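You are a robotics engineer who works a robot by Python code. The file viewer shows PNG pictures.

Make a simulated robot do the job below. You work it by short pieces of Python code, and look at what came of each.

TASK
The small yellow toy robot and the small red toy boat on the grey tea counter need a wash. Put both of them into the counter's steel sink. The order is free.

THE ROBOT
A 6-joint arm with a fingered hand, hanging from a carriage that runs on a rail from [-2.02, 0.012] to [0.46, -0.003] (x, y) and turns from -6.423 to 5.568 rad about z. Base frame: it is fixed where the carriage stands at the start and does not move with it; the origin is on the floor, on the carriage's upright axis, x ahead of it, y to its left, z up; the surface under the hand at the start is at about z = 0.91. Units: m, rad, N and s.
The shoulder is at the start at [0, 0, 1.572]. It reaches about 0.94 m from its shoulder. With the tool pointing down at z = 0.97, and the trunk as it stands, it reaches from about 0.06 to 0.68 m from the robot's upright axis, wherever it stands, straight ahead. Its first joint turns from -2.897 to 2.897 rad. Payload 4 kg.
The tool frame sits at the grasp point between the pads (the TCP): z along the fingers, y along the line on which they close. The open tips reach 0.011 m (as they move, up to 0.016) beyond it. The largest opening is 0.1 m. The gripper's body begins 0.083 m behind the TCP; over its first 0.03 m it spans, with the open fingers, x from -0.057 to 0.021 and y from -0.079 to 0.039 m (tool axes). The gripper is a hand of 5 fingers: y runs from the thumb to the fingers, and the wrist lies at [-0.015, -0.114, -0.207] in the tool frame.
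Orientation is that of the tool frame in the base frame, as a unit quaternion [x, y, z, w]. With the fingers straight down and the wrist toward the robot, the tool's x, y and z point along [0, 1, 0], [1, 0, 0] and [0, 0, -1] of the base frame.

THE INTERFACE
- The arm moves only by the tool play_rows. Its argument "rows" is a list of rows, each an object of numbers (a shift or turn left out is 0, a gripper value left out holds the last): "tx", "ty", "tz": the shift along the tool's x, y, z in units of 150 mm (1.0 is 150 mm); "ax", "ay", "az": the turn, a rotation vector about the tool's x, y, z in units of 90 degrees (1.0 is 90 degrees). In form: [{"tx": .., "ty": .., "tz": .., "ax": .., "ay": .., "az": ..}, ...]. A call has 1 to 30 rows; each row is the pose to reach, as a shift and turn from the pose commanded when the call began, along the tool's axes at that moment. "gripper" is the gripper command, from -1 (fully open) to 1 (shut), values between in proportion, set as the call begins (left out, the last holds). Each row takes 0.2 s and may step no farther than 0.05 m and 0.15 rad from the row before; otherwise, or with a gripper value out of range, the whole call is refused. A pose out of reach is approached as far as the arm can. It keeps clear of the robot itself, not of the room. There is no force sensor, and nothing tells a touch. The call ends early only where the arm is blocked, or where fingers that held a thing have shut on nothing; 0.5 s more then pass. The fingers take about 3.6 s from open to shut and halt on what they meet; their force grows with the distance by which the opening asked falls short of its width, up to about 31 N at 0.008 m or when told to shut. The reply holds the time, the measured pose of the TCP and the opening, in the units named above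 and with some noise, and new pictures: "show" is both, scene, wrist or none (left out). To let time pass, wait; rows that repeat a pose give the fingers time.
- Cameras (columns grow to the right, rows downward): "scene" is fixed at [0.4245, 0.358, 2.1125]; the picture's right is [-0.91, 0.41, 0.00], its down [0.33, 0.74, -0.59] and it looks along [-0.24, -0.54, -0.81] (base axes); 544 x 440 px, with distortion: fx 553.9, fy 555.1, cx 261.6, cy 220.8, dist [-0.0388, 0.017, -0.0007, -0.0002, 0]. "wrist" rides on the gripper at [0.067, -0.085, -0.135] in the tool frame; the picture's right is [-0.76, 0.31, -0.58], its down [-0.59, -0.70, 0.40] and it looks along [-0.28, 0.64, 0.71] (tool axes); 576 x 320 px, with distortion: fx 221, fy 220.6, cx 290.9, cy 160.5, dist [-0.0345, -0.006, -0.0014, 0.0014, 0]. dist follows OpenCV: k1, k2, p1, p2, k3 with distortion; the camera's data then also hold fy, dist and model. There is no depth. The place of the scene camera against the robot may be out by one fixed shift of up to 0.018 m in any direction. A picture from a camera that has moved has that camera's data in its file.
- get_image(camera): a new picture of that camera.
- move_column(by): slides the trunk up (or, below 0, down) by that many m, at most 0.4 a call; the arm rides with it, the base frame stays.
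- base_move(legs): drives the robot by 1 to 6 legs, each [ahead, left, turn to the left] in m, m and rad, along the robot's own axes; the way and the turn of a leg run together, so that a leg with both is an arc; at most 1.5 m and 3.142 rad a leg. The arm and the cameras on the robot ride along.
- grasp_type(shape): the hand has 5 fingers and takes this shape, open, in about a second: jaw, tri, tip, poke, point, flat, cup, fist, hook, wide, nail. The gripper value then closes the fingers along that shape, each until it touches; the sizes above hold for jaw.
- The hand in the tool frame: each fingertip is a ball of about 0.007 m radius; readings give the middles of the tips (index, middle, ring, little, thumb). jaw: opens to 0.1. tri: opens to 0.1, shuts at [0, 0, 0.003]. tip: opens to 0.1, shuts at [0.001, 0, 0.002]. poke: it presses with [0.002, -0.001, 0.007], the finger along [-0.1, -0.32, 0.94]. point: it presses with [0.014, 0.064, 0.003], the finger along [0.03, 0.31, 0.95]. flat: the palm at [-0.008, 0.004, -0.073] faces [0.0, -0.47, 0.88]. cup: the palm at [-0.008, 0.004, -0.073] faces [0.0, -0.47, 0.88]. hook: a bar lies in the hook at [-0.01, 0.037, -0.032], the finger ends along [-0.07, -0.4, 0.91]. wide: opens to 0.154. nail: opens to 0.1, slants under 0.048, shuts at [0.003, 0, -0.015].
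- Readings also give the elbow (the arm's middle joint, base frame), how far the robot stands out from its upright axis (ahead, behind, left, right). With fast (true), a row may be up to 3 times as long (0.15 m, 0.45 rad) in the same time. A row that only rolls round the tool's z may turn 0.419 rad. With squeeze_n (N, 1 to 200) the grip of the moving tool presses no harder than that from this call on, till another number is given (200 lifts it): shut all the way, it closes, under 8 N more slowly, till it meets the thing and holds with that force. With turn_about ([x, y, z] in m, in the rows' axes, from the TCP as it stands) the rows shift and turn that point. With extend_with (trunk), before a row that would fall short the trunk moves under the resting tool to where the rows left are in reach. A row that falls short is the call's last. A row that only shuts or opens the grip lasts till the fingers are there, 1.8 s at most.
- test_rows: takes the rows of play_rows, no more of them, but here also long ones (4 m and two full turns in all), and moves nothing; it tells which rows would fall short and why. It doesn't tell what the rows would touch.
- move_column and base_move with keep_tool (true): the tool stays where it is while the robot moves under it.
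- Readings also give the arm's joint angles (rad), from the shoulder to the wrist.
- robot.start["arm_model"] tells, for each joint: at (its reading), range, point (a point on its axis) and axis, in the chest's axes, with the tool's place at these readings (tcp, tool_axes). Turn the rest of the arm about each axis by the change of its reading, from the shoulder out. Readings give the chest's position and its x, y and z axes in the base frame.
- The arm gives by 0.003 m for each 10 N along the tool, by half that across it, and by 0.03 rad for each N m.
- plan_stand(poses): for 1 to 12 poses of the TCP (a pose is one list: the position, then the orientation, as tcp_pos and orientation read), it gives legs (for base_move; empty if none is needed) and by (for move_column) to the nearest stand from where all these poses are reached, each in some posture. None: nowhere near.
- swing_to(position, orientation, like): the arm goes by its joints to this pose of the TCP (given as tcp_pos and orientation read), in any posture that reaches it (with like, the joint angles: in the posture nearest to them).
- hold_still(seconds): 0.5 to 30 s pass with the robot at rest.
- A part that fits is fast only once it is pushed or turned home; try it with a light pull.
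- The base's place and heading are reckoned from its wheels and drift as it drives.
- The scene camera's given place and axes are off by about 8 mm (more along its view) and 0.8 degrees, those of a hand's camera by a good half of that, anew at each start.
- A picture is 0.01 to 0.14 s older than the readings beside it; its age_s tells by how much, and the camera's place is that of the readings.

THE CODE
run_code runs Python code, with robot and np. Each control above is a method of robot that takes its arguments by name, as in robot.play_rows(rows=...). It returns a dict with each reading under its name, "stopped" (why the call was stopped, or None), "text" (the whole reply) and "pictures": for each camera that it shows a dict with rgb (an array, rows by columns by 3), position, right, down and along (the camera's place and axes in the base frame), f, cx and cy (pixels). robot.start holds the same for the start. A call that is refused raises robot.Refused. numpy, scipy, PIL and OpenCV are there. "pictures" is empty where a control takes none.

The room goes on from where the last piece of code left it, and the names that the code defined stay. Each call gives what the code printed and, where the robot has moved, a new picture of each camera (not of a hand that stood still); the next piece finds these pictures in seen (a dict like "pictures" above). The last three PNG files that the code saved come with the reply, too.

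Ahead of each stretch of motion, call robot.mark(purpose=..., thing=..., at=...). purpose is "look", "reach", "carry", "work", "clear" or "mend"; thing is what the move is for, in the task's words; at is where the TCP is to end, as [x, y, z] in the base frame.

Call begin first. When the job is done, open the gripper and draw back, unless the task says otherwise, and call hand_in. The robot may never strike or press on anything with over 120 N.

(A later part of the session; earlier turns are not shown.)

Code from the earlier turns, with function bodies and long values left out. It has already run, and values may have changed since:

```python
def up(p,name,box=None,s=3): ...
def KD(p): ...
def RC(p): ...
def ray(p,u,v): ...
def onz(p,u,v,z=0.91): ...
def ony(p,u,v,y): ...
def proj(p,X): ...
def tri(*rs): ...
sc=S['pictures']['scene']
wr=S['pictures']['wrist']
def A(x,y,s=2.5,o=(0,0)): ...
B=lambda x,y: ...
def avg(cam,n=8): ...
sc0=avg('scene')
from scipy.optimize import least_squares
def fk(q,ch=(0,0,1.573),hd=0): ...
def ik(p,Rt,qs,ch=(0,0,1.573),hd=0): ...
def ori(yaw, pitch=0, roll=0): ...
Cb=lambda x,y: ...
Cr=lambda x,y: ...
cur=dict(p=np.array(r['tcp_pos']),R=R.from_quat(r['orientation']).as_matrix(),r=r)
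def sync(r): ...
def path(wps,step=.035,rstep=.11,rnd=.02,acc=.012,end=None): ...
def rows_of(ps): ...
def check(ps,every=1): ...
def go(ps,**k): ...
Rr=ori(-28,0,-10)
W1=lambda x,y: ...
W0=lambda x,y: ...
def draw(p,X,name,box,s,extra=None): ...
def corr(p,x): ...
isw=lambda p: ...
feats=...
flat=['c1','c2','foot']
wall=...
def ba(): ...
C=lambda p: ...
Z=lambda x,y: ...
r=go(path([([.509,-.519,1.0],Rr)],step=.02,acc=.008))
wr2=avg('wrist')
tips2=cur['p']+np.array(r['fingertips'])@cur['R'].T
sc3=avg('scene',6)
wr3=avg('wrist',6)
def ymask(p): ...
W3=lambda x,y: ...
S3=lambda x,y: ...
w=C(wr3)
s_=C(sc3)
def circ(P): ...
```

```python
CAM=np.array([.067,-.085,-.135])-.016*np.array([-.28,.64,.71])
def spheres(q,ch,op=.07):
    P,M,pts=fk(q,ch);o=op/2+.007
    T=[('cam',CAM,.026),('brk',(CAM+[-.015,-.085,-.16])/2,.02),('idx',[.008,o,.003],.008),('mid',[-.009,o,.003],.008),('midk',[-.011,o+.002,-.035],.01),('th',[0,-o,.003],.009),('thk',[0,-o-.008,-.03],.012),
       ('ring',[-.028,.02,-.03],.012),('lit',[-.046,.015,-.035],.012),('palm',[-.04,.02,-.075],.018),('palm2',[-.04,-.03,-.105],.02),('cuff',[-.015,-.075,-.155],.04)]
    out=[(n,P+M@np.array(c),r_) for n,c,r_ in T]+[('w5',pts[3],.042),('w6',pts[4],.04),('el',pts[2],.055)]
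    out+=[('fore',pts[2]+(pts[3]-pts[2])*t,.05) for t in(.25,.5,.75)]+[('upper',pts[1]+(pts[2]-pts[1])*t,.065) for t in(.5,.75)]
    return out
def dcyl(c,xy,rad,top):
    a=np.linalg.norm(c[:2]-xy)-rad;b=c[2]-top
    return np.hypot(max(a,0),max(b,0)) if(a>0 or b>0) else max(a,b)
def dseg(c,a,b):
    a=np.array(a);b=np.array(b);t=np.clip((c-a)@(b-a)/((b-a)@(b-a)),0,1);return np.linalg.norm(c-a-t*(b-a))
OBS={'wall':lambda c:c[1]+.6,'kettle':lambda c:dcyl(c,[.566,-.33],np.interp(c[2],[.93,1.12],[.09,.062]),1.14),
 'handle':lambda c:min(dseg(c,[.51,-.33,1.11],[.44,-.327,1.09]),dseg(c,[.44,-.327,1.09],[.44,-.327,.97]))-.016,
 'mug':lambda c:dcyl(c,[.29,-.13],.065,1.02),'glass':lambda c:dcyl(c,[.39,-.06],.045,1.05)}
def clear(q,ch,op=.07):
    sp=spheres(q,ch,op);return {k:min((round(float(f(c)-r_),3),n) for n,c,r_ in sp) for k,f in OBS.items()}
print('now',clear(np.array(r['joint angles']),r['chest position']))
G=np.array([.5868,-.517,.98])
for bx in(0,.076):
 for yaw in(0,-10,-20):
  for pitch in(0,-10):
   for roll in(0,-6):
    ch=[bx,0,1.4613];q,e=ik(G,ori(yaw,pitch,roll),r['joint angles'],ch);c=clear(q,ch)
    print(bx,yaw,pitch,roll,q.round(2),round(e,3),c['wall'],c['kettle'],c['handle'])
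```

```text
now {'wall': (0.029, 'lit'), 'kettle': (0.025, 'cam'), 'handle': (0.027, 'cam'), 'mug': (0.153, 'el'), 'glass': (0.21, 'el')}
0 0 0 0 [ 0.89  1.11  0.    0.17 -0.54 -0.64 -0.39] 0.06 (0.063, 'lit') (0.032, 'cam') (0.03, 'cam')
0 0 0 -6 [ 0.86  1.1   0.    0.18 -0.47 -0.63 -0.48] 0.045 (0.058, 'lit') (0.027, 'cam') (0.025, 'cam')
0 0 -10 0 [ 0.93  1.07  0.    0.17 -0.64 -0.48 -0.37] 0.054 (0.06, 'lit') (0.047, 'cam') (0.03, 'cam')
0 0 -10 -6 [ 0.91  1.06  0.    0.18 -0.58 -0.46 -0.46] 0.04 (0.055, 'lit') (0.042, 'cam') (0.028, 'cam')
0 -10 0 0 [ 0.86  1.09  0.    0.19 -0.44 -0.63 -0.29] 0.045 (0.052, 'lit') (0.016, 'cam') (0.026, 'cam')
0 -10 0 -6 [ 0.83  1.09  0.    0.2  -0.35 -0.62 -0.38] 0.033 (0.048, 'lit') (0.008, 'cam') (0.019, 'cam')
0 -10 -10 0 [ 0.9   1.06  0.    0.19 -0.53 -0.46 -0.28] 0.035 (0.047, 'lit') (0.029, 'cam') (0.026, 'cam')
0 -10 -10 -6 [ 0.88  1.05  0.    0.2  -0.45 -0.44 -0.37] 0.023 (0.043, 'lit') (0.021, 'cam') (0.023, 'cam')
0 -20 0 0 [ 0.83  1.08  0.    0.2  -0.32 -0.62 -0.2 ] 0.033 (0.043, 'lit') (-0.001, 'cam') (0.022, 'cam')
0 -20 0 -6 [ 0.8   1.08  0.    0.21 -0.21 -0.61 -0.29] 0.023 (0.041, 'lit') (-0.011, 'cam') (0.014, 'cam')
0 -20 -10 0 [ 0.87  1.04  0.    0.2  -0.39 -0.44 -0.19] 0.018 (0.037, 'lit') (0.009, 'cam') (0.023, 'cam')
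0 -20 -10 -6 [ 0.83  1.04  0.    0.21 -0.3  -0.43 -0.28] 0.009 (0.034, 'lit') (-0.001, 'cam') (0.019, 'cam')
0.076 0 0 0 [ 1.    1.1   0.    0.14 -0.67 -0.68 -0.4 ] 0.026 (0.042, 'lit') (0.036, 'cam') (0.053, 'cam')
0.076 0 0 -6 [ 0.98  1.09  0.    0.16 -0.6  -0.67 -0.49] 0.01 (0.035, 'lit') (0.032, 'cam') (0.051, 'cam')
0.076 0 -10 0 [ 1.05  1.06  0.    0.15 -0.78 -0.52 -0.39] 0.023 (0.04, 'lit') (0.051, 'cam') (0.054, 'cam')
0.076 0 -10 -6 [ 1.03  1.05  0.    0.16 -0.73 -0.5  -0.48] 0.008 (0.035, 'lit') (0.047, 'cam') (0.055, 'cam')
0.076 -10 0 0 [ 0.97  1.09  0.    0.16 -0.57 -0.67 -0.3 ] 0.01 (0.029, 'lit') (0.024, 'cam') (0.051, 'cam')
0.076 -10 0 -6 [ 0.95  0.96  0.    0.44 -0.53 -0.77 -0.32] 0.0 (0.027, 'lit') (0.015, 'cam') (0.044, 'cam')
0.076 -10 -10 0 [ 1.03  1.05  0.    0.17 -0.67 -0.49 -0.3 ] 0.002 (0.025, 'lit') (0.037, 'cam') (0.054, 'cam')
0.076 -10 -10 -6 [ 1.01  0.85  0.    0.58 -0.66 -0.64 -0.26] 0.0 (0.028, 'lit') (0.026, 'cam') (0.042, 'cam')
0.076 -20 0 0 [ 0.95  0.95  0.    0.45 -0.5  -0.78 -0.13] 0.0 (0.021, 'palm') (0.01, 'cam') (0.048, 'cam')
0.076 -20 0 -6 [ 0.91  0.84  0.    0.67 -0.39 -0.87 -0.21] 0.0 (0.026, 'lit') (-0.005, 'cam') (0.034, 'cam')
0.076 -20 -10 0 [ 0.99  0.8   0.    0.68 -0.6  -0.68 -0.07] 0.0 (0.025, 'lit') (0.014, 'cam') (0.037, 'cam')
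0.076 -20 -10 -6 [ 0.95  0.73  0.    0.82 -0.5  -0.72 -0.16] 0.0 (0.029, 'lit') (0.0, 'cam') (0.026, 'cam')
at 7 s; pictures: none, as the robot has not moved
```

```python
Rg=ori(-4,-8,-7)
for bx in(.12,.15):
    ch=[bx,0,1.4613]
    for nm,p,M in[('here',cur['p'],cur['R']),('over',G+[0,0,.05],Rg),('G',G,Rg),('boat',[.305,-.54,.925],ori(-55)),('sink',[-.02,-.3,.82],ori(-70,-8,-7)),('sink',[-.02,-.3,.82],ori(-90,-8,-7)),('sink',[-.0,-.3,.76],ori(-90)),('sink',[-.04,-.22,.76],ori(-120))]:
        q,e=ik(np.array(p),M,r['joint angles'] if nm!='sink' else [2.3,0,0,1.3,-.5,-.6,-.3],ch);print(bx,nm,q.round(2),round(e,3),clear(q,ch),fk(q,ch)[2][2:4].round(2).tolist())
```

```text
0.12 here [ 1.05  0.53  0.    1.31 -0.53 -1.15 -0.06] 0.0 {'wall': (0.029, 'lit'), 'kettle': (0.024, 'cam'), 'handle': (0.026, 'cam'), 'mug': (0.087, 'el'), 'glass': (0.142, 'el')} [[0.23, -0.19, 1.16], [0.35, -0.41, 1.19]]
0.12 over [ 1.1   0.82  0.    0.83 -0.97 -0.82 -0.09] 0.0 {'wall': (0.029, 'lit'), 'kettle': (0.04, 'cam'), 'handle': (0.063, 'cam'), 'mug': (0.173, 'el'), 'glass': (0.218, 'el')} [[0.25, -0.26, 1.24], [0.37, -0.49, 1.22]]
0.12 G [ 1.09  0.81  0.    0.67 -0.84 -0.72 -0.26] 0.0 {'wall': (0.029, 'lit'), 'kettle': (0.036, 'cam'), 'handle': (0.051, 'cam'), 'mug': (0.17, 'el'), 'glass': (0.214, 'el')} [[0.26, -0.26, 1.23], [0.37, -0.48, 1.17]]
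0.12 boat [ 1.43  0.31  0.    1.42 -0.6  -1.06  0.15] 0.0 {'wall': (0.003, 'palm'), 'kettle': (0.178, 'cam'), 'handle': (0.119, 'cam'), 'mug': (0.076, 'el'), 'glass': (0.175, 'el')} [[0.14, -0.15, 1.12], [0.17, -0.4, 1.12]]
0.12 sink [ 2.71 -0.19  0.    1.61 -1.22 -0.74 -0.38] 0.0 {'wall': (0.25, 'mid'), 'kettle': (0.418, 'el'), 'handle': (0.376, 'el'), 'mug': (0.097, 'el'), 'glass': (0.154, 'el')} [[0.15, 0.01, 1.09], [-0.07, -0.09, 1.01]]
0.12 sink [ 2.52 -0.37  0.    1.76 -0.72 -0.65 -0.34] 0.0 {'wall': (0.25, 'idx'), 'kettle': (0.405, 'cam'), 'handle': (0.358, 'cam'), 'mug': (0.104, 'fore'), 'glass': (0.131, 'el')} [[0.2, 0.06, 1.1], [0.01, -0.08, 1.02]]
0.12 sink [ 2.4  -0.27  0.    1.55 -0.62 -0.7  -0.28] 0.0 {'wall': (0.246, 'midk'), 'kettle': (0.394, 'cam'), 'handle': (0.351, 'cam'), 'mug': (0.105, 'fore'), 'glass': (0.151, 'el')} [[0.17, 0.04, 1.09], [-0.0, -0.11, 0.99]]
0.12 sink [ 2.51 -0.46  0.    1.69 -0.3  -0.6  -0.17] 0.0 {'wall': (0.332, 'idx'), 'kettle': (0.405, 'cam'), 'handle': (0.364, 'cam'), 'mug': (0.098, 'fore'), 'glass': (0.125, 'el')} [[0.23, 0.08, 1.11], [0.05, -0.05, 0.99]]
0.15 here [ 1.12  0.5   0.    1.37 -0.67 -1.16  0.02] 0.0 {'wall': (0.029, 'lit'), 'kettle': (0.024, 'cam'), 'handle': (0.026, 'cam'), 'mug': (0.079, 'el'), 'glass': (0.129, 'el')} [[0.24, -0.19, 1.15], [0.35, -0.41, 1.19]]
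0.15 over [ 1.15  0.77  0.    0.92 -1.07 -0.84 -0.02] 0.0 {'wall': (0.029, 'lit'), 'kettle': (0.04, 'cam'), 'handle': (0.063, 'cam'), 'mug': (0.159, 'el'), 'glass': (0.203, 'el')} [[0.27, -0.26, 1.22], [0.37, -0.49, 1.21]]
0.15 G [ 1.14  0.75  0.    0.78 -0.93 -0.76 -0.21] 0.0 {'wall': (0.029, 'lit'), 'kettle': (0.036, 'cam'), 'handle': (0.051, 'cam'), 'mug': (0.151, 'el'), 'glass': (0.195, 'el')} [[0.27, -0.26, 1.22], [0.37, -0.48, 1.17]]
0.15 boat [ 1.51  0.31  0.    1.43 -0.7  -1.06  0.17] 0.0 {'wall': (0.003, 'palm'), 'kettle': (0.178, 'cam'), 'handle': (0.119, 'cam'), 'mug': (0.064, 'el'), 'glass': (0.158, 'el')} [[0.16, -0.15, 1.12], [0.17, -0.4, 1.12]]
0.15 sink [ 2.76 -0.12  0.    1.54 -1.28 -0.74 -0.38] 0.0 {'wall': (0.25, 'mid'), 'kettle': (0.403, 'upper'), 'handle': (0.364, 'el'), 'mug': (0.086, 'el'), 'glass': (0.146, 'el')} [[0.16, 0.0, 1.09], [-0.07, -0.09, 1.01]]
0.15 sink [ 2.62 -0.3   0.    1.71 -0.82 -0.67 -0.34] 0.0 {'wall': (0.25, 'idx'), 'kettle': (0.388, 'el'), 'handle': (0.357, 'el'), 'mug': (0.085, 'el'), 'glass': (0.107, 'el')} [[0.21, 0.04, 1.1], [0.01, -0.08, 1.02]]
0.15 sink [ 2.5  -0.22  0.    1.5  -0.7  -0.73 -0.31] 0.0 {'wall': (0.246, 'midk'), 'kettle': (0.394, 'cam'), 'handle': (0.351, 'cam'), 'mug': (0.086, 'fore'), 'glass': (0.127, 'el')} [[0.18, 0.03, 1.09], [0.0, -0.11, 0.98]]
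0.15 sink [ 2.65 -0.4   0.    1.65 -0.4  -0.64 -0.21] 0.0 {'wall': (0.332, 'idx'), 'kettle': (0.379, 'el'), 'handle': (0.355, 'el'), 'mug': (0.079, 'fore'), 'glass': (0.092, 'el')} [[0.25, 0.05, 1.1], [0.05, -0.05, 0.99]]
at 7 s; pictures: none, as the robot has not moved
```

```python
robot.mark(purpose='reach',thing='yellow toy robot',at=G.tolist())
r=robot.base_move(legs=[[.115,0,0]],keep_tool=True);sync(r);print(r['robot x, y, heading'],r['chest axes'])
if not r['stopped']:
    ps=path([([.516,-.517,1.04],ori(-17,-4,-8.5)),([G[0],G[1],1.036],Rg)],step=.025,acc=.008,rnd=.01)
    q=r['joint angles']
    for p,M in ps:
        q,e=ik(p,M,q,r['chest position']);c=clear(q,r['chest position']);print(p,round(e,4),c['wall'],c['kettle'],(p+M@[.008,.043,.01]).round(3))
    r=go(ps)
wr4=avg('wrist',4);sc4=avg('scene',4)
draw(C(wr4),[[.5865,-.517,.997],[.5921,-.4985,.909],[.571,-.5245,.909]],'a.png',(190,150,320,280),8)
```

```text
{'stopped': None, 't': 9.5, 'tcp_pos': [0.5077, -0.5176, 1.0006], 'orientation': [0.854, 0.513, -0.073, 0.043], 'grip_width': 0.0717, 'joint angles': [1.045, 0.532, 0.0, 1.302, -0.513, -1.148, -0.07], 'chest position': [0.115, -0.0009, 1.4603], 'fingertips': [[0.0082, 0.043, 0.0029], [-0.0087, 0.043, 0.0032], [-0.0244, -0.0174, -0.0407], [-0.0334, -0.0157, -0.0485], [-0.0003, -0.0439, 0.0031]]}
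[0.1144, 0.0042, -0.0] [[1.0, 0.0, -0.0001], [0.0, 1.0, 0.0], [0.0001, 0.0, 1.0]]
[ 0.5084 -0.5175  1.004 ] 0.0 (0.029, 'lit') (0.028, 'cam') [ 0.55  -0.532  0.993]
[ 0.5104 -0.5174  1.0135] 0.0 (0.029, 'lit') (0.035, 'cam') [ 0.552 -0.529  1.003]
[ 0.5141 -0.5172  1.0288] 0.0 (0.029, 'lit') (0.048, 'cam') [ 0.557 -0.526  1.02 ]
[ 0.5275 -0.517   1.0388] 0.0 (0.029, 'lit') (0.054, 'cam') [ 0.571 -0.522  1.031]
[ 0.5512 -0.517   1.038 ] 0.0 (0.029, 'lit') (0.049, 'cam') [ 0.596 -0.518  1.032]
[ 0.5707 -0.517   1.0369] 0.0 (0.029, 'lit') (0.044, 'cam') [ 0.615 -0.515  1.031]
[ 0.5826 -0.517   1.0362] 0.0 (0.029, 'lit') (0.042, 'cam') [ 0.627 -0.513  1.031]
[ 0.5868 -0.517   1.036 ] 0.0 (0.029, 'lit') (0.042, 'cam') [ 0.631 -0.513  1.031]
{'stopped': None, 't': 11.6, 'tcp_pos': [0.589, -0.5182, 1.0349], 'orientation': [0.726, 0.681, 0.003, 0.091], 'grip_width': 0.0717, 'joint angles': [1.089, 0.831, 0.0, 0.82, -0.962, -0.827, -0.079], 'chest position': [0.1151, -0.0009, 1.4603], 'fingertips': [[0.0082, 0.043, 0.0029], [-0.0081, 0.0443, 0.0027], [-0.0244, -0.0174, -0.0407], [-0.0334, -0.0157, -0.0485], [-0.0003, -0.0439, 0.0031]]}
at 12 s; pictures: scene, wrist, a.png
```

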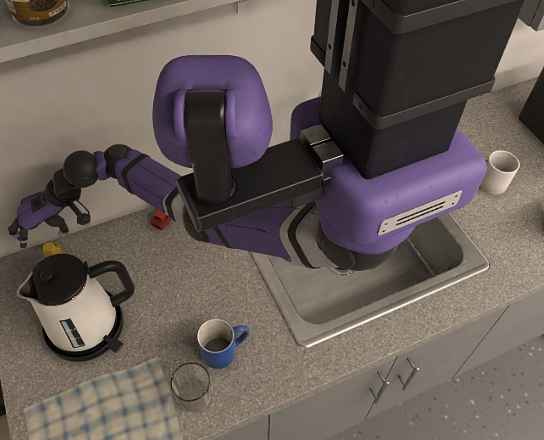

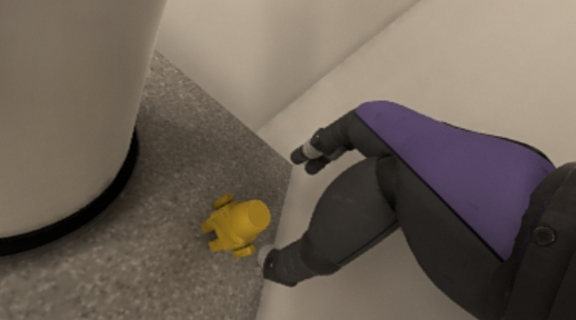

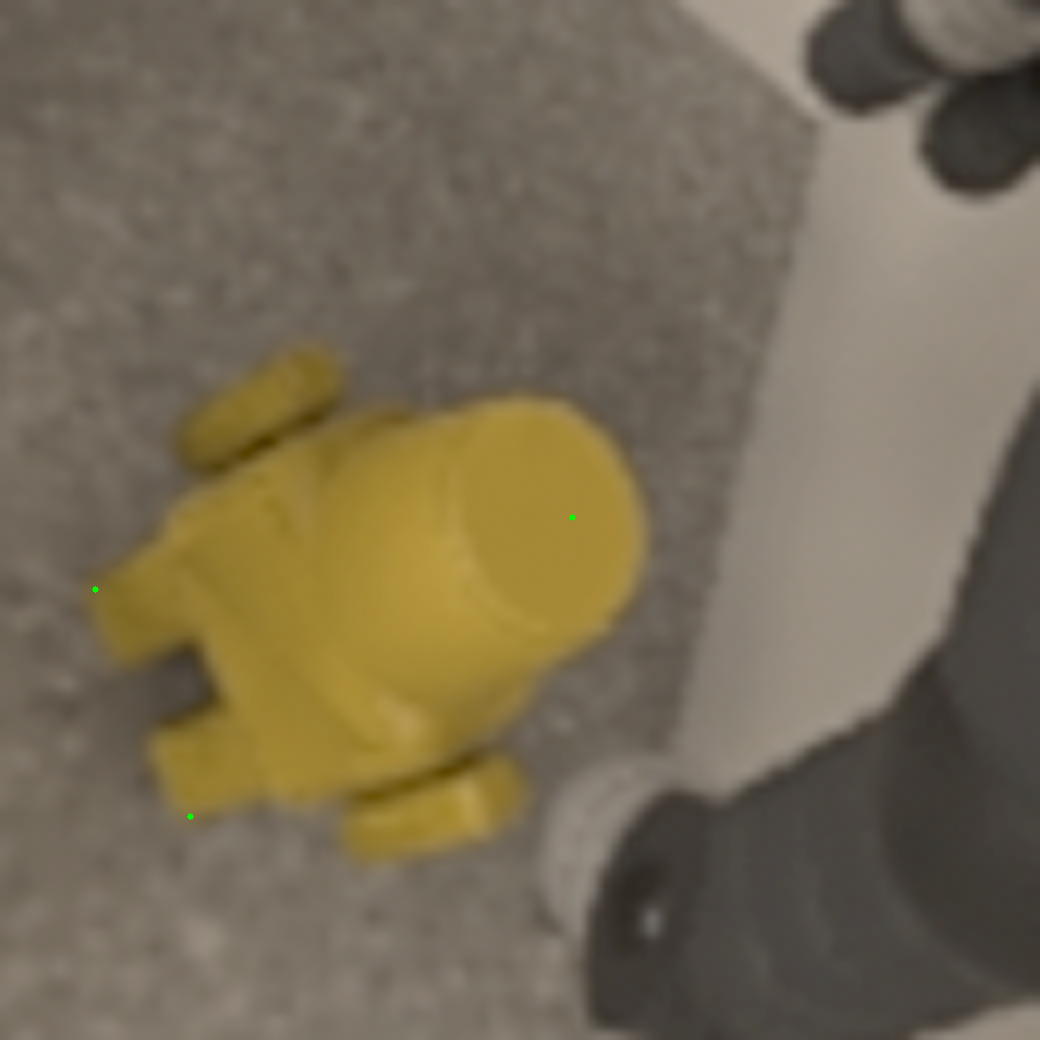

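```python
W4=lambda x,y:A(x,y,8,(190,150))
feats['head2']=[(wr3,W3(718,332)),(wr4,W4(555,512)),(sc3,S3(280,515))]
feats['l1']=[(wr3,W3(160,540)),(wr4,W4(88,595))];feats['l2']=[(wr3,W3(330,742)),(wr4,W4(186,820))]
flat+=['l1','l2'];wall+=[(wr3,W3(728,20)),(wr3,W3(752,920)),(wr4,W4(815,150)),(wr4,W4(675,740))]
xc=ba()
H=tri(*[ray(C(p),*uv) for p,uv in feats['head2']]);print(H);H=H[0]
th=np.linspace(0,2*np.pi,24,endpoint=False)
ring=lambda c,rad,z:np.c_[c[0]+rad*np.cos(th),c[1]+rad*np.sin(th),np.full(24,z)]
X=np.r_[ring(H,.013,H[2]),ring(H,.017,.968)]
draw(C(wr4),X,'a.png',(190,180,290,270),9);draw(C(wr3),X,'b.png',(210,90,310,175),9)
up(sc4,'c.png',(130,190,200,245),s=12)
```

```text
cost 11.92748605969451 81 sc [ 0.0067  0.0018  0.0106 -0.0002 -0.0004 -0.0014] wr [-0.0003  0.0035 -0.0016 -0.0048 -0.0121  0.004 ] z,wall [ 0.908  -0.601  -0.0025] [0.0026 0.0026 0.0046]
head [ 0.5076 -0.5155  1.0019] [0.0017 0.0065 0.0095]
foot [ 0.5104 -0.5029  0.9091] [0.001  0.0019 0.0032]
knob [ 0.5789 -0.3316  1.1469] [0.0016 0.0011 0.003 ]
switch [ 0.5101 -0.2319  0.9469] [0.0013 0.0014 0.0039]
c1 [ 0.7328 -0.1852  0.9088] [0.002  0.0019 0.0031]
c2 [ 0.4351 -0.1832  0.9091] [0.0015 0.0015 0.003 ]
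head2 [ 0.5866 -0.5158  0.9958] [0.0017 0.0018 0.0024]
l1 [ 0.591  -0.4983  0.9094] [0.0016 0.0016 0.0031]
l2 [ 0.5703 -0.5244  0.9092] [0.0014 0.0019 0.0031]
(array([ 0.5862, -0.5156,  0.9967]), [np.float64(0.0007931154312851469), np.float64(0.00033162721513035946), np.float64(0.001107233977665845)])
at 12 s; pictures: a.png, b.png, c.png
```

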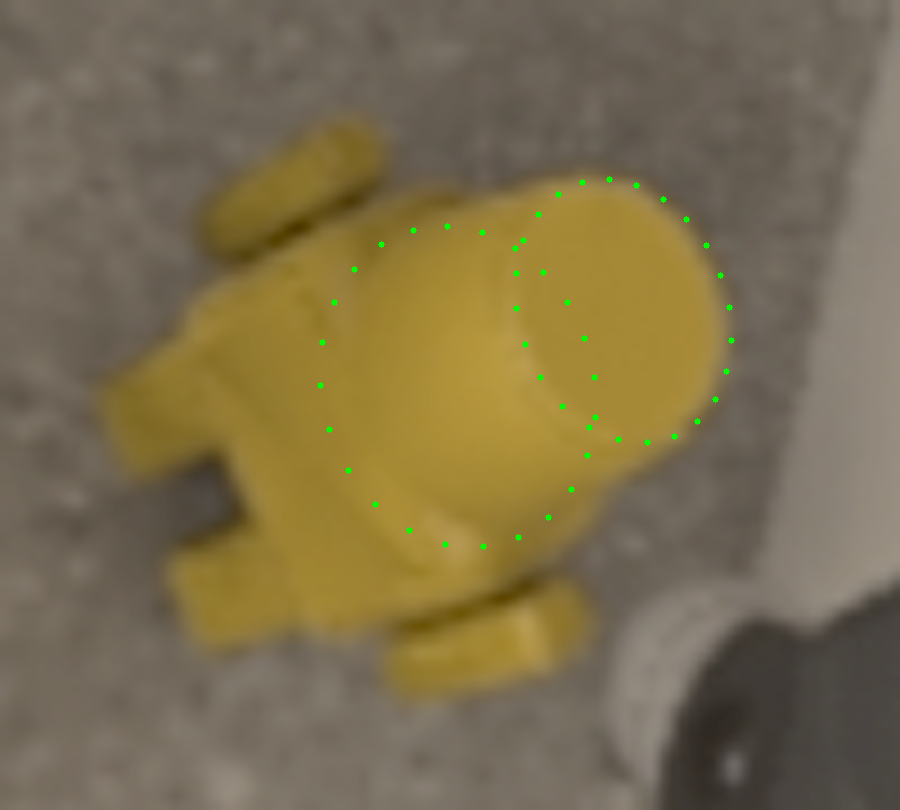

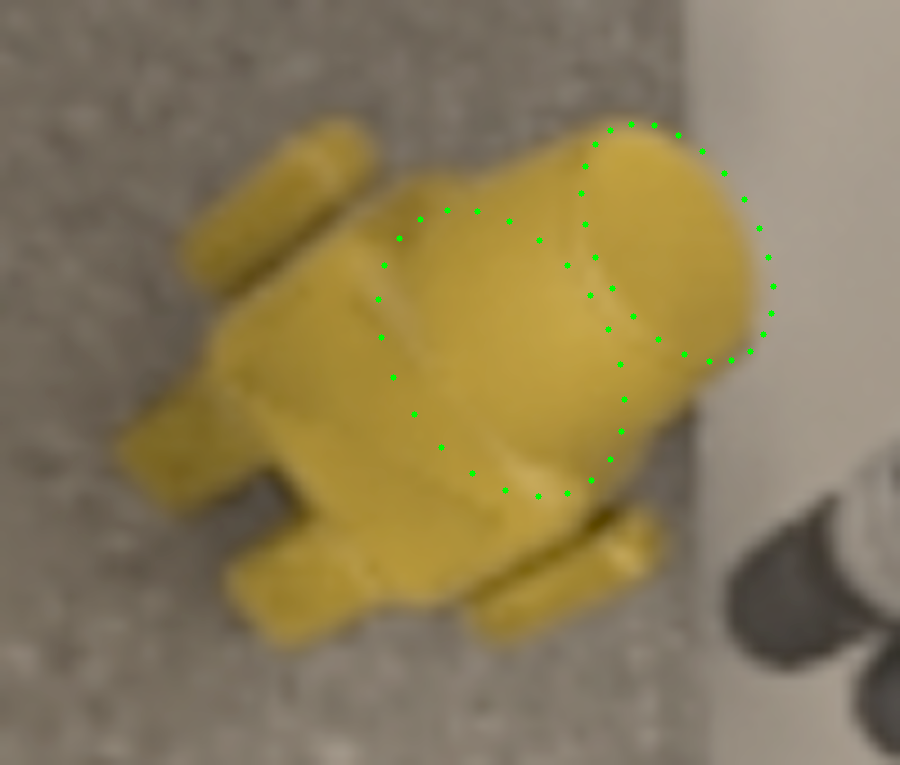

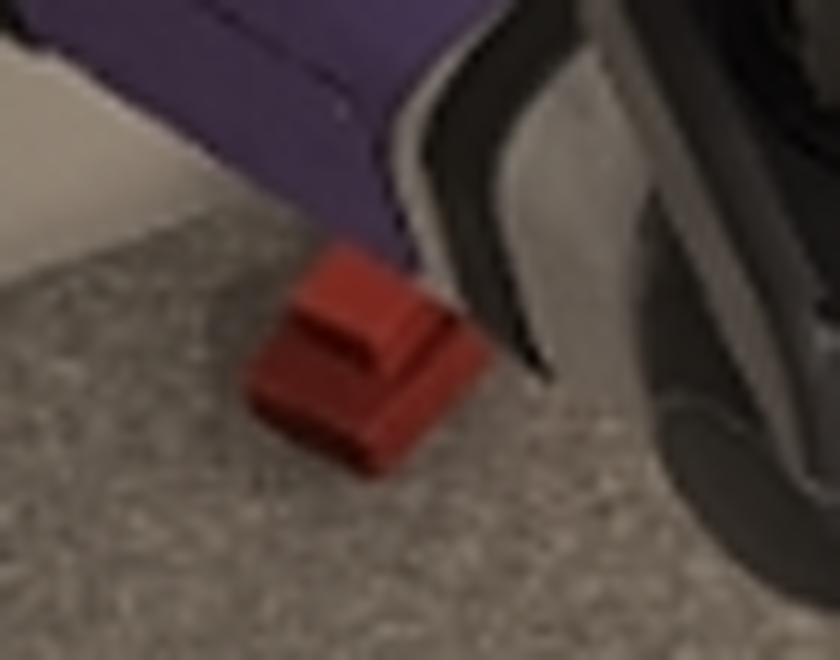

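```python
G=np.array([.5863,-.5158,.986]);Rg=ori(-4,-4,-6)
robot.mark(purpose='reach',thing='yellow toy robot',at=G.tolist())
q,e=ik(G,Rg,r['joint angles'],r['chest position']);print(e,clear(q,r['chest position']))
r=go(path([(G,Rg)],step=.02,acc=.008),gripper=-0.2,squeeze_n=12)
wr5=avg('wrist',3)
tp=cur['p']+np.array(r['fingertips'])@cur['R'].T
draw(C(wr5),np.r_[ring(H,.013,H[2]),tp],'a.png',(200,140,330,270),8)
```

```text
3.405647749260755e-14 {'wall': (0.029, 'lit'), 'kettle': (0.033, 'cam'), 'handle': (0.053, 'cam'), 'mug': (0.181, 'el'), 'glass': (0.222, 'el')}
{'stopped': None, 't': 13.0, 'tcp_pos': [0.5843, -0.5158, 0.9872], 'orientation': [0.727, 0.683, -0.015, 0.063], 'grip_width': 0.0598, 'joint angles': [1.065, 0.848, 0.0, 0.653, -0.822, -0.803, -0.239], 'chest position': [0.1151, -0.001, 1.4603], 'fingertips': [[0.0078, 0.036, 0.0039], [-0.0088, 0.0362, 0.0039], [-0.0244, -0.0174, -0.0407], [-0.0334, -0.0164, -0.0486], [-0.0002, -0.0381, 0.0027]]}
at 13 s; pictures: scene, wrist, a.png
```

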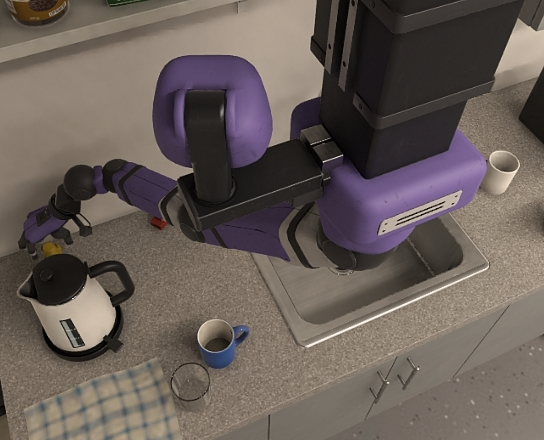

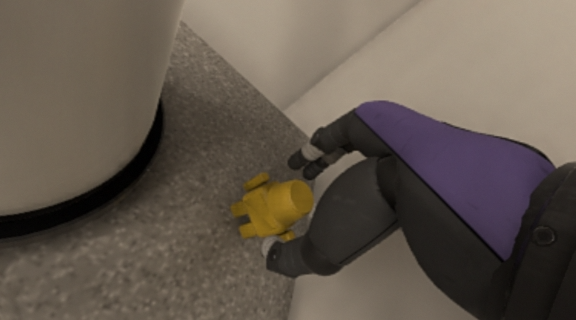

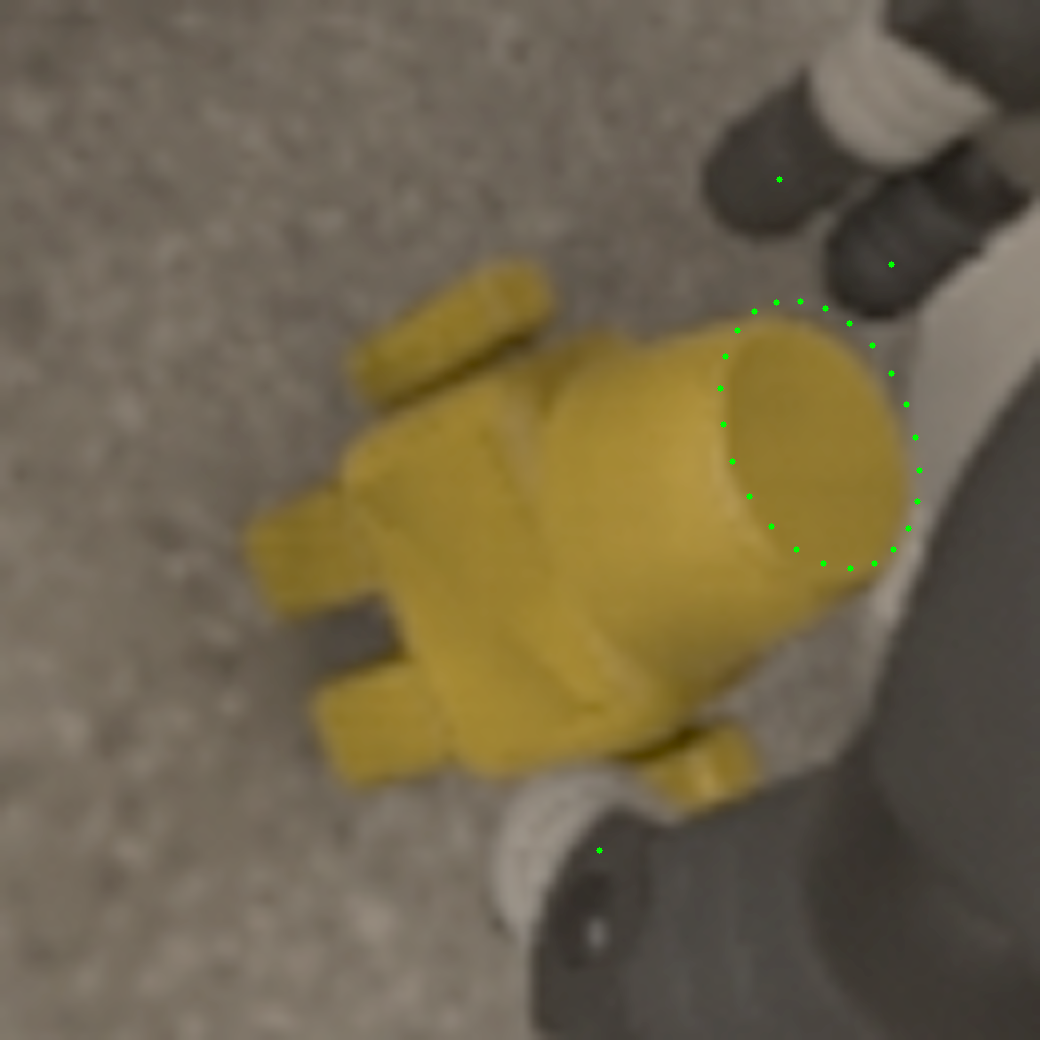

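```python
r=robot.play_rows(rows=[{}],gripper=1,squeeze_n=12);sync(r);print(r['text'])
wr6=avg('wrist',3)
tp=cur['p']+np.array(r['fingertips'])@cur['R'].T
draw(C(wr6),np.r_[ring(H,.013,H[2]),tp],'a.png',(200,140,330,270),8)
```

```text
{'stopped': None, 't': 15.3, 'tcp_pos': [0.584, -0.5155, 0.9868], 'orientation': [0.727, 0.683, -0.015, 0.063], 'grip_width': 0.0241, 'joint angles': [1.065, 0.848, 0.0, 0.653, -0.822, -0.803, -0.237], 'chest position': [0.1151, -0.0009, 1.4603], 'fingertips': [[0.0093, 0.0171, 0.0043], [-0.0098, 0.0149, 0.0027], [-0.0224, -0.018, -0.0455], [-0.0318, -0.0168, -0.0548], [-0.0003, -0.0228, 0.0028]]}
t: 15.3
tcp_pos: [0.584, -0.5155, 0.9868]
orientation: [0.727, 0.683, -0.015, 0.063]
grip_width: 0.0241
shape: tri
fingertips: [[0.0093, 0.0171, 0.0043], [-0.0098, 0.0149, 0.0027], [-0.0224, -0.018, -0.0455], [-0.0318, -0.0168, -0.0548], [-0.0003, -0.0228, 0.0028]]
joint angles: [1.065, 0.848, 0.0, 0.653, -0.822, -0.803, -0.237]
elbow: [0.2623, -0.2642, 1.2453]
joints allow a turn about the tool's z of: [1.745, -0.175]
trunk travel left (down, up): [-0.414, 0.186]
robot x, y, heading: [0.1145, 0.0041, -0.0]
stands out: [0.52, 0.096, 0.1, 0.568]
chest position: [0.1151, -0.0009, 1.4603]
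chest axes: [[1.0, 0.0, 0.0], [0.0, 1.0, 0.0], [0.0, 0.0, 1.0]]
at 15 s; pictures: scene, wrist, a.png
```

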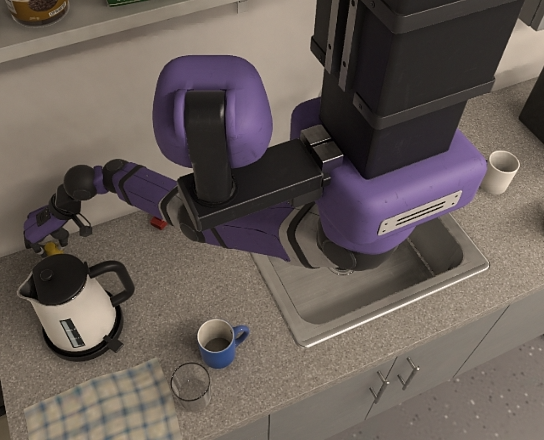

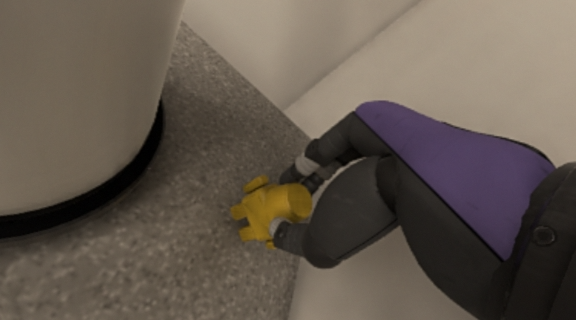

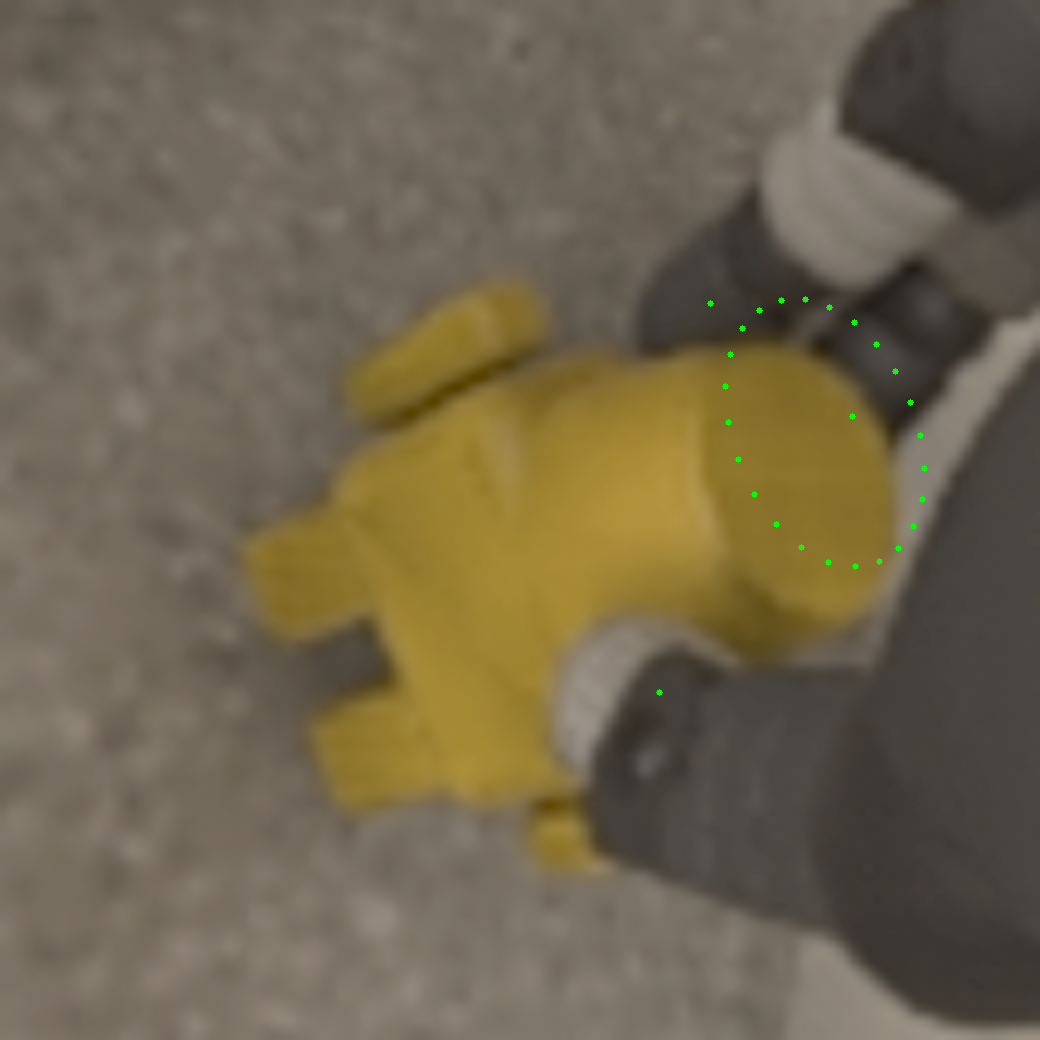

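```python
s_=C(sc0)
def onx(p,u,v,x):
    o,d=ray(p,u,v); return o+d*(x-o[0])/d[0]
T6=lambda x,y:A(x,y,6,(210,90))
print('riser',ony(s_,*T6(660,160),-.525),'spout',[onx(s_,*T6(*q),-.14) for q in[(845,100),(885,195)]])
print('rim',[onz(s_,*A(*q),.912) for q in[(757,866),(1222,662),(545,478)]])
print('inner',[onz(s_,*A(*q),.912) for q in[(628,550),(745,790),(810,808),(1140,668),(650,515),(720,492)]])
print('drain',onx(s_,*A(853,652),-.143))
for z in(.74,.76):print('floor edge',[onz(s_,*A(*q),z) for q in[(660,613),(930,513),(980,545),(1080,680)]])
OBS['tap']=lambda c:min(dseg(c,[-.14,-.525,.91],[-.14,-.525,1.25]),dseg(c,[-.14,-.525,1.25],[-.14,-.33,1.25]),dseg(c,[-.14,-.33,1.25],[-.14,-.33,1.12]))-.015
rel=ori(-4).T@cur['R']
Y=lambda yaw:ori(yaw)@rel
p=cur['p']
ps=path([(p+[-.005,0,.07],Y(-4)),([.42,-.505,1.085],Y(-20)),([.24,-.45,1.08],Y(-58)),([.04,-.36,1.04],Y(-95))],step=.038,acc=.01,rnd=.022)
def report(ps,op=.03):
    q=cur['r']['joint angles'];ch=cur['r']['chest position']
    for p,M in ps:
        q,e=ik(p,M,q,ch);c=clear(q,ch,op);print(p.round(3),q.round(2),round(e,3),sorted((v,k) for k,v in c.items())[:2],fk(q,ch)[2][2].round(2))
report(ps)
```

```text
riser [-0.1409 -0.525   1.1275] spout [array([-0.14  , -0.4021,  1.2638]), array([-0.14  , -0.3679,  1.2461])]
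rim [array([ 0.1213, -0.0703,  0.912 ]), array([-0.4057, -0.0714,  0.912 ]), array([ 0.1307, -0.5735,  0.912 ])]
inner [array([ 0.0862, -0.4458,  0.912 ]), array([ 0.0974, -0.1434,  0.912 ]), array([ 0.0499, -0.1016,  0.912 ]), array([-0.3252, -0.1   ,  0.912 ]), array([ 0.0458, -0.4789,  0.912 ]), array([-0.0372, -0.4764,  0.912 ])]
drain [-0.143  -0.3243  0.7343]
floor edge [array([ 0.0408, -0.4622,  0.74  ]), array([-0.3267, -0.4598,  0.74  ]), array([-0.3572, -0.3921,  0.74  ]), array([-0.3598, -0.1813,  0.74  ])]
floor edge [array([ 0.0463, -0.4502,  0.76  ]), array([-0.3158, -0.4478,  0.76  ]), array([-0.3459, -0.3811,  0.76  ]), array([-0.3484, -0.1734,  0.76  ])]
[ 0.584 -0.515  0.993] [ 1.07  0.84  0.    0.69 -0.85 -0.82 -0.21] 0.0 [((0.03, 'lit'), 'wall'), ((0.036, 'cam'), 'kettle')] [ 0.26 -0.27  1.24]
[ 0.582 -0.515  1.008] [ 1.08  0.84  0.    0.74 -0.9  -0.85 -0.15] 0.0 [((0.03, 'lit'), 'wall'), ((0.036, 'cam'), 'kettle')] [ 0.26 -0.27  1.24]
[ 0.579 -0.515  1.032] [ 1.09  0.85  0.    0.81 -0.98 -0.9  -0.06] 0.0 [((0.03, 'lit'), 'wall'), ((0.042, 'cam'), 'kettle')] [ 0.26 -0.27  1.24]
[ 0.564 -0.515  1.055] [ 1.11  0.83  0.    0.92 -1.1  -0.95  0.09] 0.0 [((0.031, 'lit'), 'wall'), ((0.059, 'cam'), 'kettle')] [ 0.25 -0.27  1.24]
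[ 0.531 -0.512  1.065] [ 1.16  0.77  0.    1.09 -1.23 -0.99  0.26] 0.0 [((0.032, 'lit'), 'wall'), ((0.078, 'cam'), 'kettle')] [ 0.23 -0.26  1.22]
[ 0.495 -0.51   1.072] [ 1.22  0.72  0.    1.23 -1.36 -1.02  0.42] 0.0 [((0.035, 'lit'), 'wall'), ((0.097, 'cam'), 'handle')] [ 0.21 -0.26  1.21]
[ 0.458 -0.507  1.078] [ 1.28  0.68  0.    1.35 -1.47 -1.03  0.56] 0.002 [((0.036, 'lit'), 'wall'), ((0.106, 'cam'), 'handle')] [ 0.19 -0.25  1.19]
[ 0.423 -0.504  1.083] [ 1.32  0.61  0.    1.46 -1.47 -1.04  0.59] 0.017 [((0.034, 'lit'), 'wall'), ((0.108, 'cam'), 'handle')] [ 0.17 -0.24  1.18]
[ 0.392 -0.496  1.084] [ 1.36  0.53  0.    1.6  -1.47 -1.08  0.67] 0.025 [((0.041, 'lit'), 'wall'), ((0.108, 'cam'), 'handle')] [ 0.16 -0.22  1.16]
[ 0.363 -0.488  1.083] [ 1.4   0.45  0.    1.73 -1.47 -1.12  0.74] 0.029 [((0.052, 'lit'), 'wall'), ((0.097, 'el'), 'mug')] [ 0.15 -0.19  1.14]
[ 0.334 -0.479  1.083] [ 1.44  0.38  0.    1.84 -1.47 -1.16  0.8 ] 0.032 [((0.063, 'lit'), 'wall'), ((0.089, 'el'), 'mug')] [ 0.14 -0.17  1.13]
[ 0.304 -0.47   1.082] [ 1.49  0.31  0.    1.93 -1.47 -1.2   0.86] 0.034 [((0.075, 'lit'), 'wall'), ((0.084, 'el'), 'mug')] [ 0.13 -0.15  1.12]
[ 0.275 -0.461  1.081] [ 1.53  0.25  0.    2.02 -1.47 -1.23  0.91] 0.035 [((0.084, 'el'), 'mug'), ((0.087, 'lit'), 'wall')] [ 0.12 -0.13  1.11]
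[ 0.245 -0.451  1.079] [ 1.59  0.2   0.    2.1  -1.47 -1.27  0.96] 0.035 [((0.085, 'el'), 'mug'), ((0.101, 'lit'), 'wall')] [ 0.11 -0.11  1.1 ]
[ 0.213 -0.438  1.074] [ 1.65  0.13  0.    2.17 -1.47 -1.3   0.99] 0.034 [((0.089, 'el'), 'mug'), ((0.118, 'palm'), 'wall')] [ 0.11 -0.09  1.1 ]
[ 0.18  -0.423  1.068] [ 1.73  0.07  0.    2.24 -1.47 -1.32  1.01] 0.031 [((0.095, 'el'), 'mug'), ((0.137, 'palm'), 'wall')] [ 0.11 -0.06  1.09]
[ 0.146 -0.408  1.061] [ 1.81  0.01  0.    2.29 -1.47 -1.33  1.03] 0.027 [((0.101, 'el'), 'mug'), ((0.154, 'w5'), 'tap')] [ 0.1  -0.04  1.09]
[ 0.113 -0.393  1.055] [ 1.91 -0.03  0.    2.33 -1.47 -1.34  1.03] 0.023 [((0.106, 'el'), 'mug'), ((0.149, 'w5'), 'tap')] [ 0.11 -0.02  1.09]
[ 0.082 -0.379  1.048] [ 1.58 -0.19  0.    2.39  0.41 -1.47 -0.52] 0.0 [((0.12, 'fore'), 'mug'), ((0.157, 'palm2'), 'tap')] [0.12 0.03 1.09]
[ 0.059 -0.369  1.044] [ 1.65 -0.22  0.    2.4   0.37 -1.45 -0.48] 0.0 [((0.126, 'fore'), 'mug'), ((0.136, 'palm2'), 'tap')] [0.12 0.04 1.09]
[ 0.045 -0.362  1.041] [ 1.69 -0.24  0.    2.4   0.35 -1.43 -0.46] 0.0 [((0.124, 'palm2'), 'tap'), ((0.128, 'fore'), 'mug')] [0.12 0.05 1.09]
[ 0.04 -0.36  1.04] [ 1.7  -0.24  0.    2.4   0.35 -1.43 -0.45] 0.0 [((0.12, 'palm'), 'tap'), ((0.129, 'fore'), 'mug')] [0.12 0.05 1.09]
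at 15 s; pictures: none, as the robot has not moved
```

```python
robot.mark(purpose='carry',thing='yellow toy robot',at=[-.04,-.37,.82])
r=robot.move_column(by=0.08);sync(r)
p=cur['p']
ps=path([([.5,-.51,1.07],Y(-22)),([.38,-.49,1.07],Y(-52)),([.22,-.44,1.055],Y(-76)),([.01,-.37,1.03],Y(-100))],step=.04,acc=.01,rnd=.03)
report(ps)
```

```text
{'stopped': None, 't': 16.9, 'tcp_pos': [0.5858, -0.5144, 1.0678], 'orientation': [0.727, 0.684, -0.015, 0.062], 'grip_width': 0.024, 'joint angles': [1.063, 0.848, 0.0, 0.654, -0.82, -0.803, -0.237], 'chest position': [0.1149, -0.0005, 1.5412], 'fingertips': [[0.0076, 0.0166, 0.004], [-0.0095, 0.0151, 0.0026], [-0.0224, -0.0195, -0.0544], [-0.0309, -0.0172, -0.0633], [-0.0003, -0.0228, 0.0028]]}
[ 0.581 -0.514  1.068] [ 1.07  0.83  0.    0.7  -0.83 -0.82 -0.21] 0.0 [((0.031, 'lit'), 'wall'), ((0.058, 'cam'), 'kettle')] [ 0.26 -0.26  1.32]
[ 0.57  -0.514  1.068] [ 1.08  0.77  0.    0.81 -0.84 -0.85 -0.15] 0.0 [((0.031, 'lit'), 'wall'), ((0.06, 'cam'), 'kettle')] [ 0.25 -0.25  1.3 ]
[ 0.552 -0.513  1.069] [ 1.1   0.7   0.    0.95 -0.85 -0.9  -0.08] 0.0 [((0.032, 'lit'), 'wall'), ((0.063, 'cam'), 'kettle')] [ 0.24 -0.24  1.28]
[ 0.527 -0.511  1.069] [ 1.12  0.62  0.    1.1  -0.85 -0.95  0.01] 0.0 [((0.033, 'lit'), 'wall'), ((0.069, 'cam'), 'kettle')] [ 0.22 -0.22  1.26]
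[ 0.5   -0.509  1.07 ] [ 1.15  0.53  0.    1.25 -0.83 -1.01  0.08] 0.0 [((0.036, 'lit'), 'wall'), ((0.076, 'cam'), 'kettle')] [ 0.21 -0.2   1.24]
[ 0.474 -0.506  1.07 ] [ 1.16  0.46  0.    1.38 -0.78 -1.06  0.12] 0.0 [((0.04, 'lit'), 'wall'), ((0.081, 'cam'), 'handle')] [ 0.19 -0.18  1.22]
[ 0.45  -0.502  1.07 ] [ 1.17  0.38  0.    1.49 -0.7  -1.11  0.13] 0.0 [((0.045, 'lit'), 'wall'), ((0.08, 'cam'), 'handle')] [ 0.18 -0.16  1.21]
[ 0.426 -0.498  1.07 ] [ 1.18  0.32  0.    1.59 -0.59 -1.15  0.12] 0.0 [((0.05, 'lit'), 'wall'), ((0.081, 'cam'), 'handle')] [ 0.17 -0.14  1.2 ]
[ 0.401 -0.493  1.07 ] [ 1.17  0.25  0.    1.68 -0.43 -1.19  0.06] 0.0 [((0.056, 'palm'), 'wall'), ((0.083, 'cam'), 'handle')] [ 0.17 -0.12  1.19]
[ 0.373 -0.487  1.069] [ 1.16  0.19  0.    1.76 -0.24 -1.22 -0.03] 0.0 [((0.064, 'palm'), 'wall'), ((0.087, 'cam'), 'handle')] [ 0.16 -0.1   1.18]
[ 0.339 -0.477  1.066] [ 1.17  0.12  0.    1.84 -0.07 -1.23 -0.13] 0.0 [((0.076, 'palm'), 'wall'), ((0.095, 'cam'), 'handle')] [ 0.15 -0.07  1.18]
[ 0.303 -0.466  1.063] [ 1.17  0.05  0.    1.91  0.11 -1.23 -0.23] 0.0 [((0.089, 'palm'), 'wall'), ((0.107, 'cam'), 'handle')] [ 0.14 -0.05  1.17]
[ 0.266 -0.454  1.059] [ 1.19 -0.01  0.    1.97  0.28 -1.23 -0.32] 0.0 [((0.103, 'palm'), 'wall'), ((0.123, 'cam'), 'handle')] [ 0.13 -0.03  1.17]
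[ 0.229 -0.443  1.056] [ 1.21 -0.06  0.    2.02  0.41 -1.22 -0.39] 0.0 [((0.117, 'palm'), 'wall'), ((0.138, 'fore'), 'mug')] [ 0.12 -0.01  1.17]
[ 0.193 -0.431  1.052] [ 1.27 -0.11  0.    2.06  0.43 -1.2  -0.4 ] 0.0 [((0.131, 'palm'), 'wall'), ((0.142, 'fore'), 'mug')] [0.11 0.   1.17]
[ 0.157 -0.419  1.047] [ 1.36 -0.17  0.    2.09  0.39 -1.19 -0.37] 0.0 [((0.145, 'palm'), 'wall'), ((0.148, 'fore'), 'mug')] [0.11 0.02 1.17]
[ 0.12  -0.407  1.043] [ 1.46 -0.21  0.    2.12  0.31 -1.17 -0.32] 0.0 [((0.155, 'fore'), 'mug'), ((0.159, 'palm'), 'wall')] [0.11 0.04 1.17]
[ 0.084 -0.395  1.039] [ 1.59 -0.25  0.    2.14  0.21 -1.16 -0.26] 0.0 [((0.161, 'fore'), 'mug'), ((0.163, 'palm2'), 'tap')] [0.12 0.06 1.17]
[ 0.052 -0.384  1.035] [ 1.71 -0.27  0.    2.14  0.11 -1.14 -0.21] 0.0 [((0.133, 'palm2'), 'tap'), ((0.167, 'fore'), 'mug')] [0.12 0.06 1.17]
[ 0.03  -0.377  1.032] [ 1.8  -0.28  0.    2.14  0.03 -1.13 -0.18] 0.0 [((0.111, 'palm2'), 'tap'), ((0.17, 'fore'), 'mug')] [0.13 0.07 1.17]
[ 0.015 -0.372  1.031] [ 1.86 -0.29  0.    2.14 -0.01 -1.13 -0.16] 0.0 [((0.098, 'palm2'), 'tap'), ((0.172, 'fore'), 'mug')] [0.13 0.07 1.17]
[ 0.01 -0.37  1.03] [ 1.88 -0.29  0.    2.14 -0.03 -1.13 -0.15] 0.0 [((0.093, 'palm2'), 'tap'), ((0.172, 'fore'), 'mug')] [0.14 0.07 1.17]
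at 17 s; pictures: scene, wrist
```

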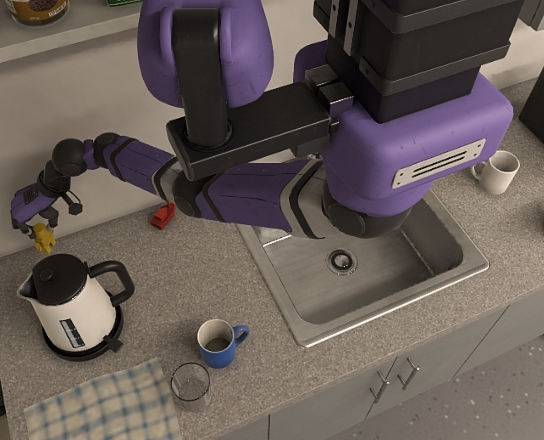

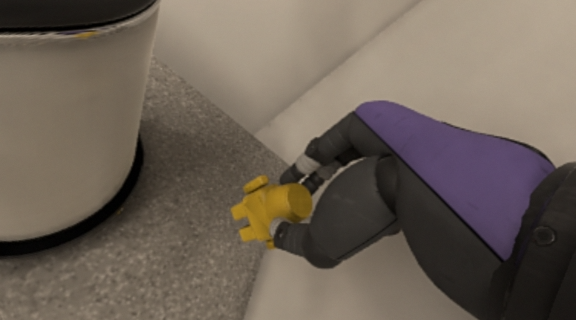

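```python
ps=path([([.5,-.51,1.07],Y(-22)),([.38,-.49,1.07],Y(-52)),([.22,-.44,1.055],Y(-73)),([-.015,-.37,1.025],Y(-100))],step=.04,acc=.01,rnd=.03)
print(robot.test_rows(rows=rows_of(ps))['text'])
r=go(ps)
wr7=avg('wrist',4);sc7=avg('scene',4)
up(wr7,'a.png',s=2.5);up(sc7,'b.png',s=2.5)
```

```text
every row is in reach
fingertips at the last pose, as now bent (base frame): [[-0.01, -0.386, 1.02], [-0.027, -0.382, 1.023], [-0.028, -0.343, 1.078], [-0.035, -0.343, 1.088], [-0.012, -0.346, 1.019]]
{'stopped': None, 't': 21.5, 'tcp_pos': [-0.0134, -0.3685, 1.0239], 'orientation': [0.994, -0.084, -0.058, 0.03], 'grip_width': 0.0205, 'joint angles': [2.037, -0.271, 0.0, 2.105, -0.248, -1.103, -0.072], 'chest position': [0.1149, -0.0006, 1.5412], 'fingertips': [[0.0089, 0.0149, 0.0038], [-0.0086, 0.0145, 0.0036], [-0.0224, -0.0195, -0.0544], [-0.0309, -0.0172, -0.0633], [-0.0003, -0.0228, 0.0028]]}
at 22 s; pictures: scene, wrist, a.png, b.png
```

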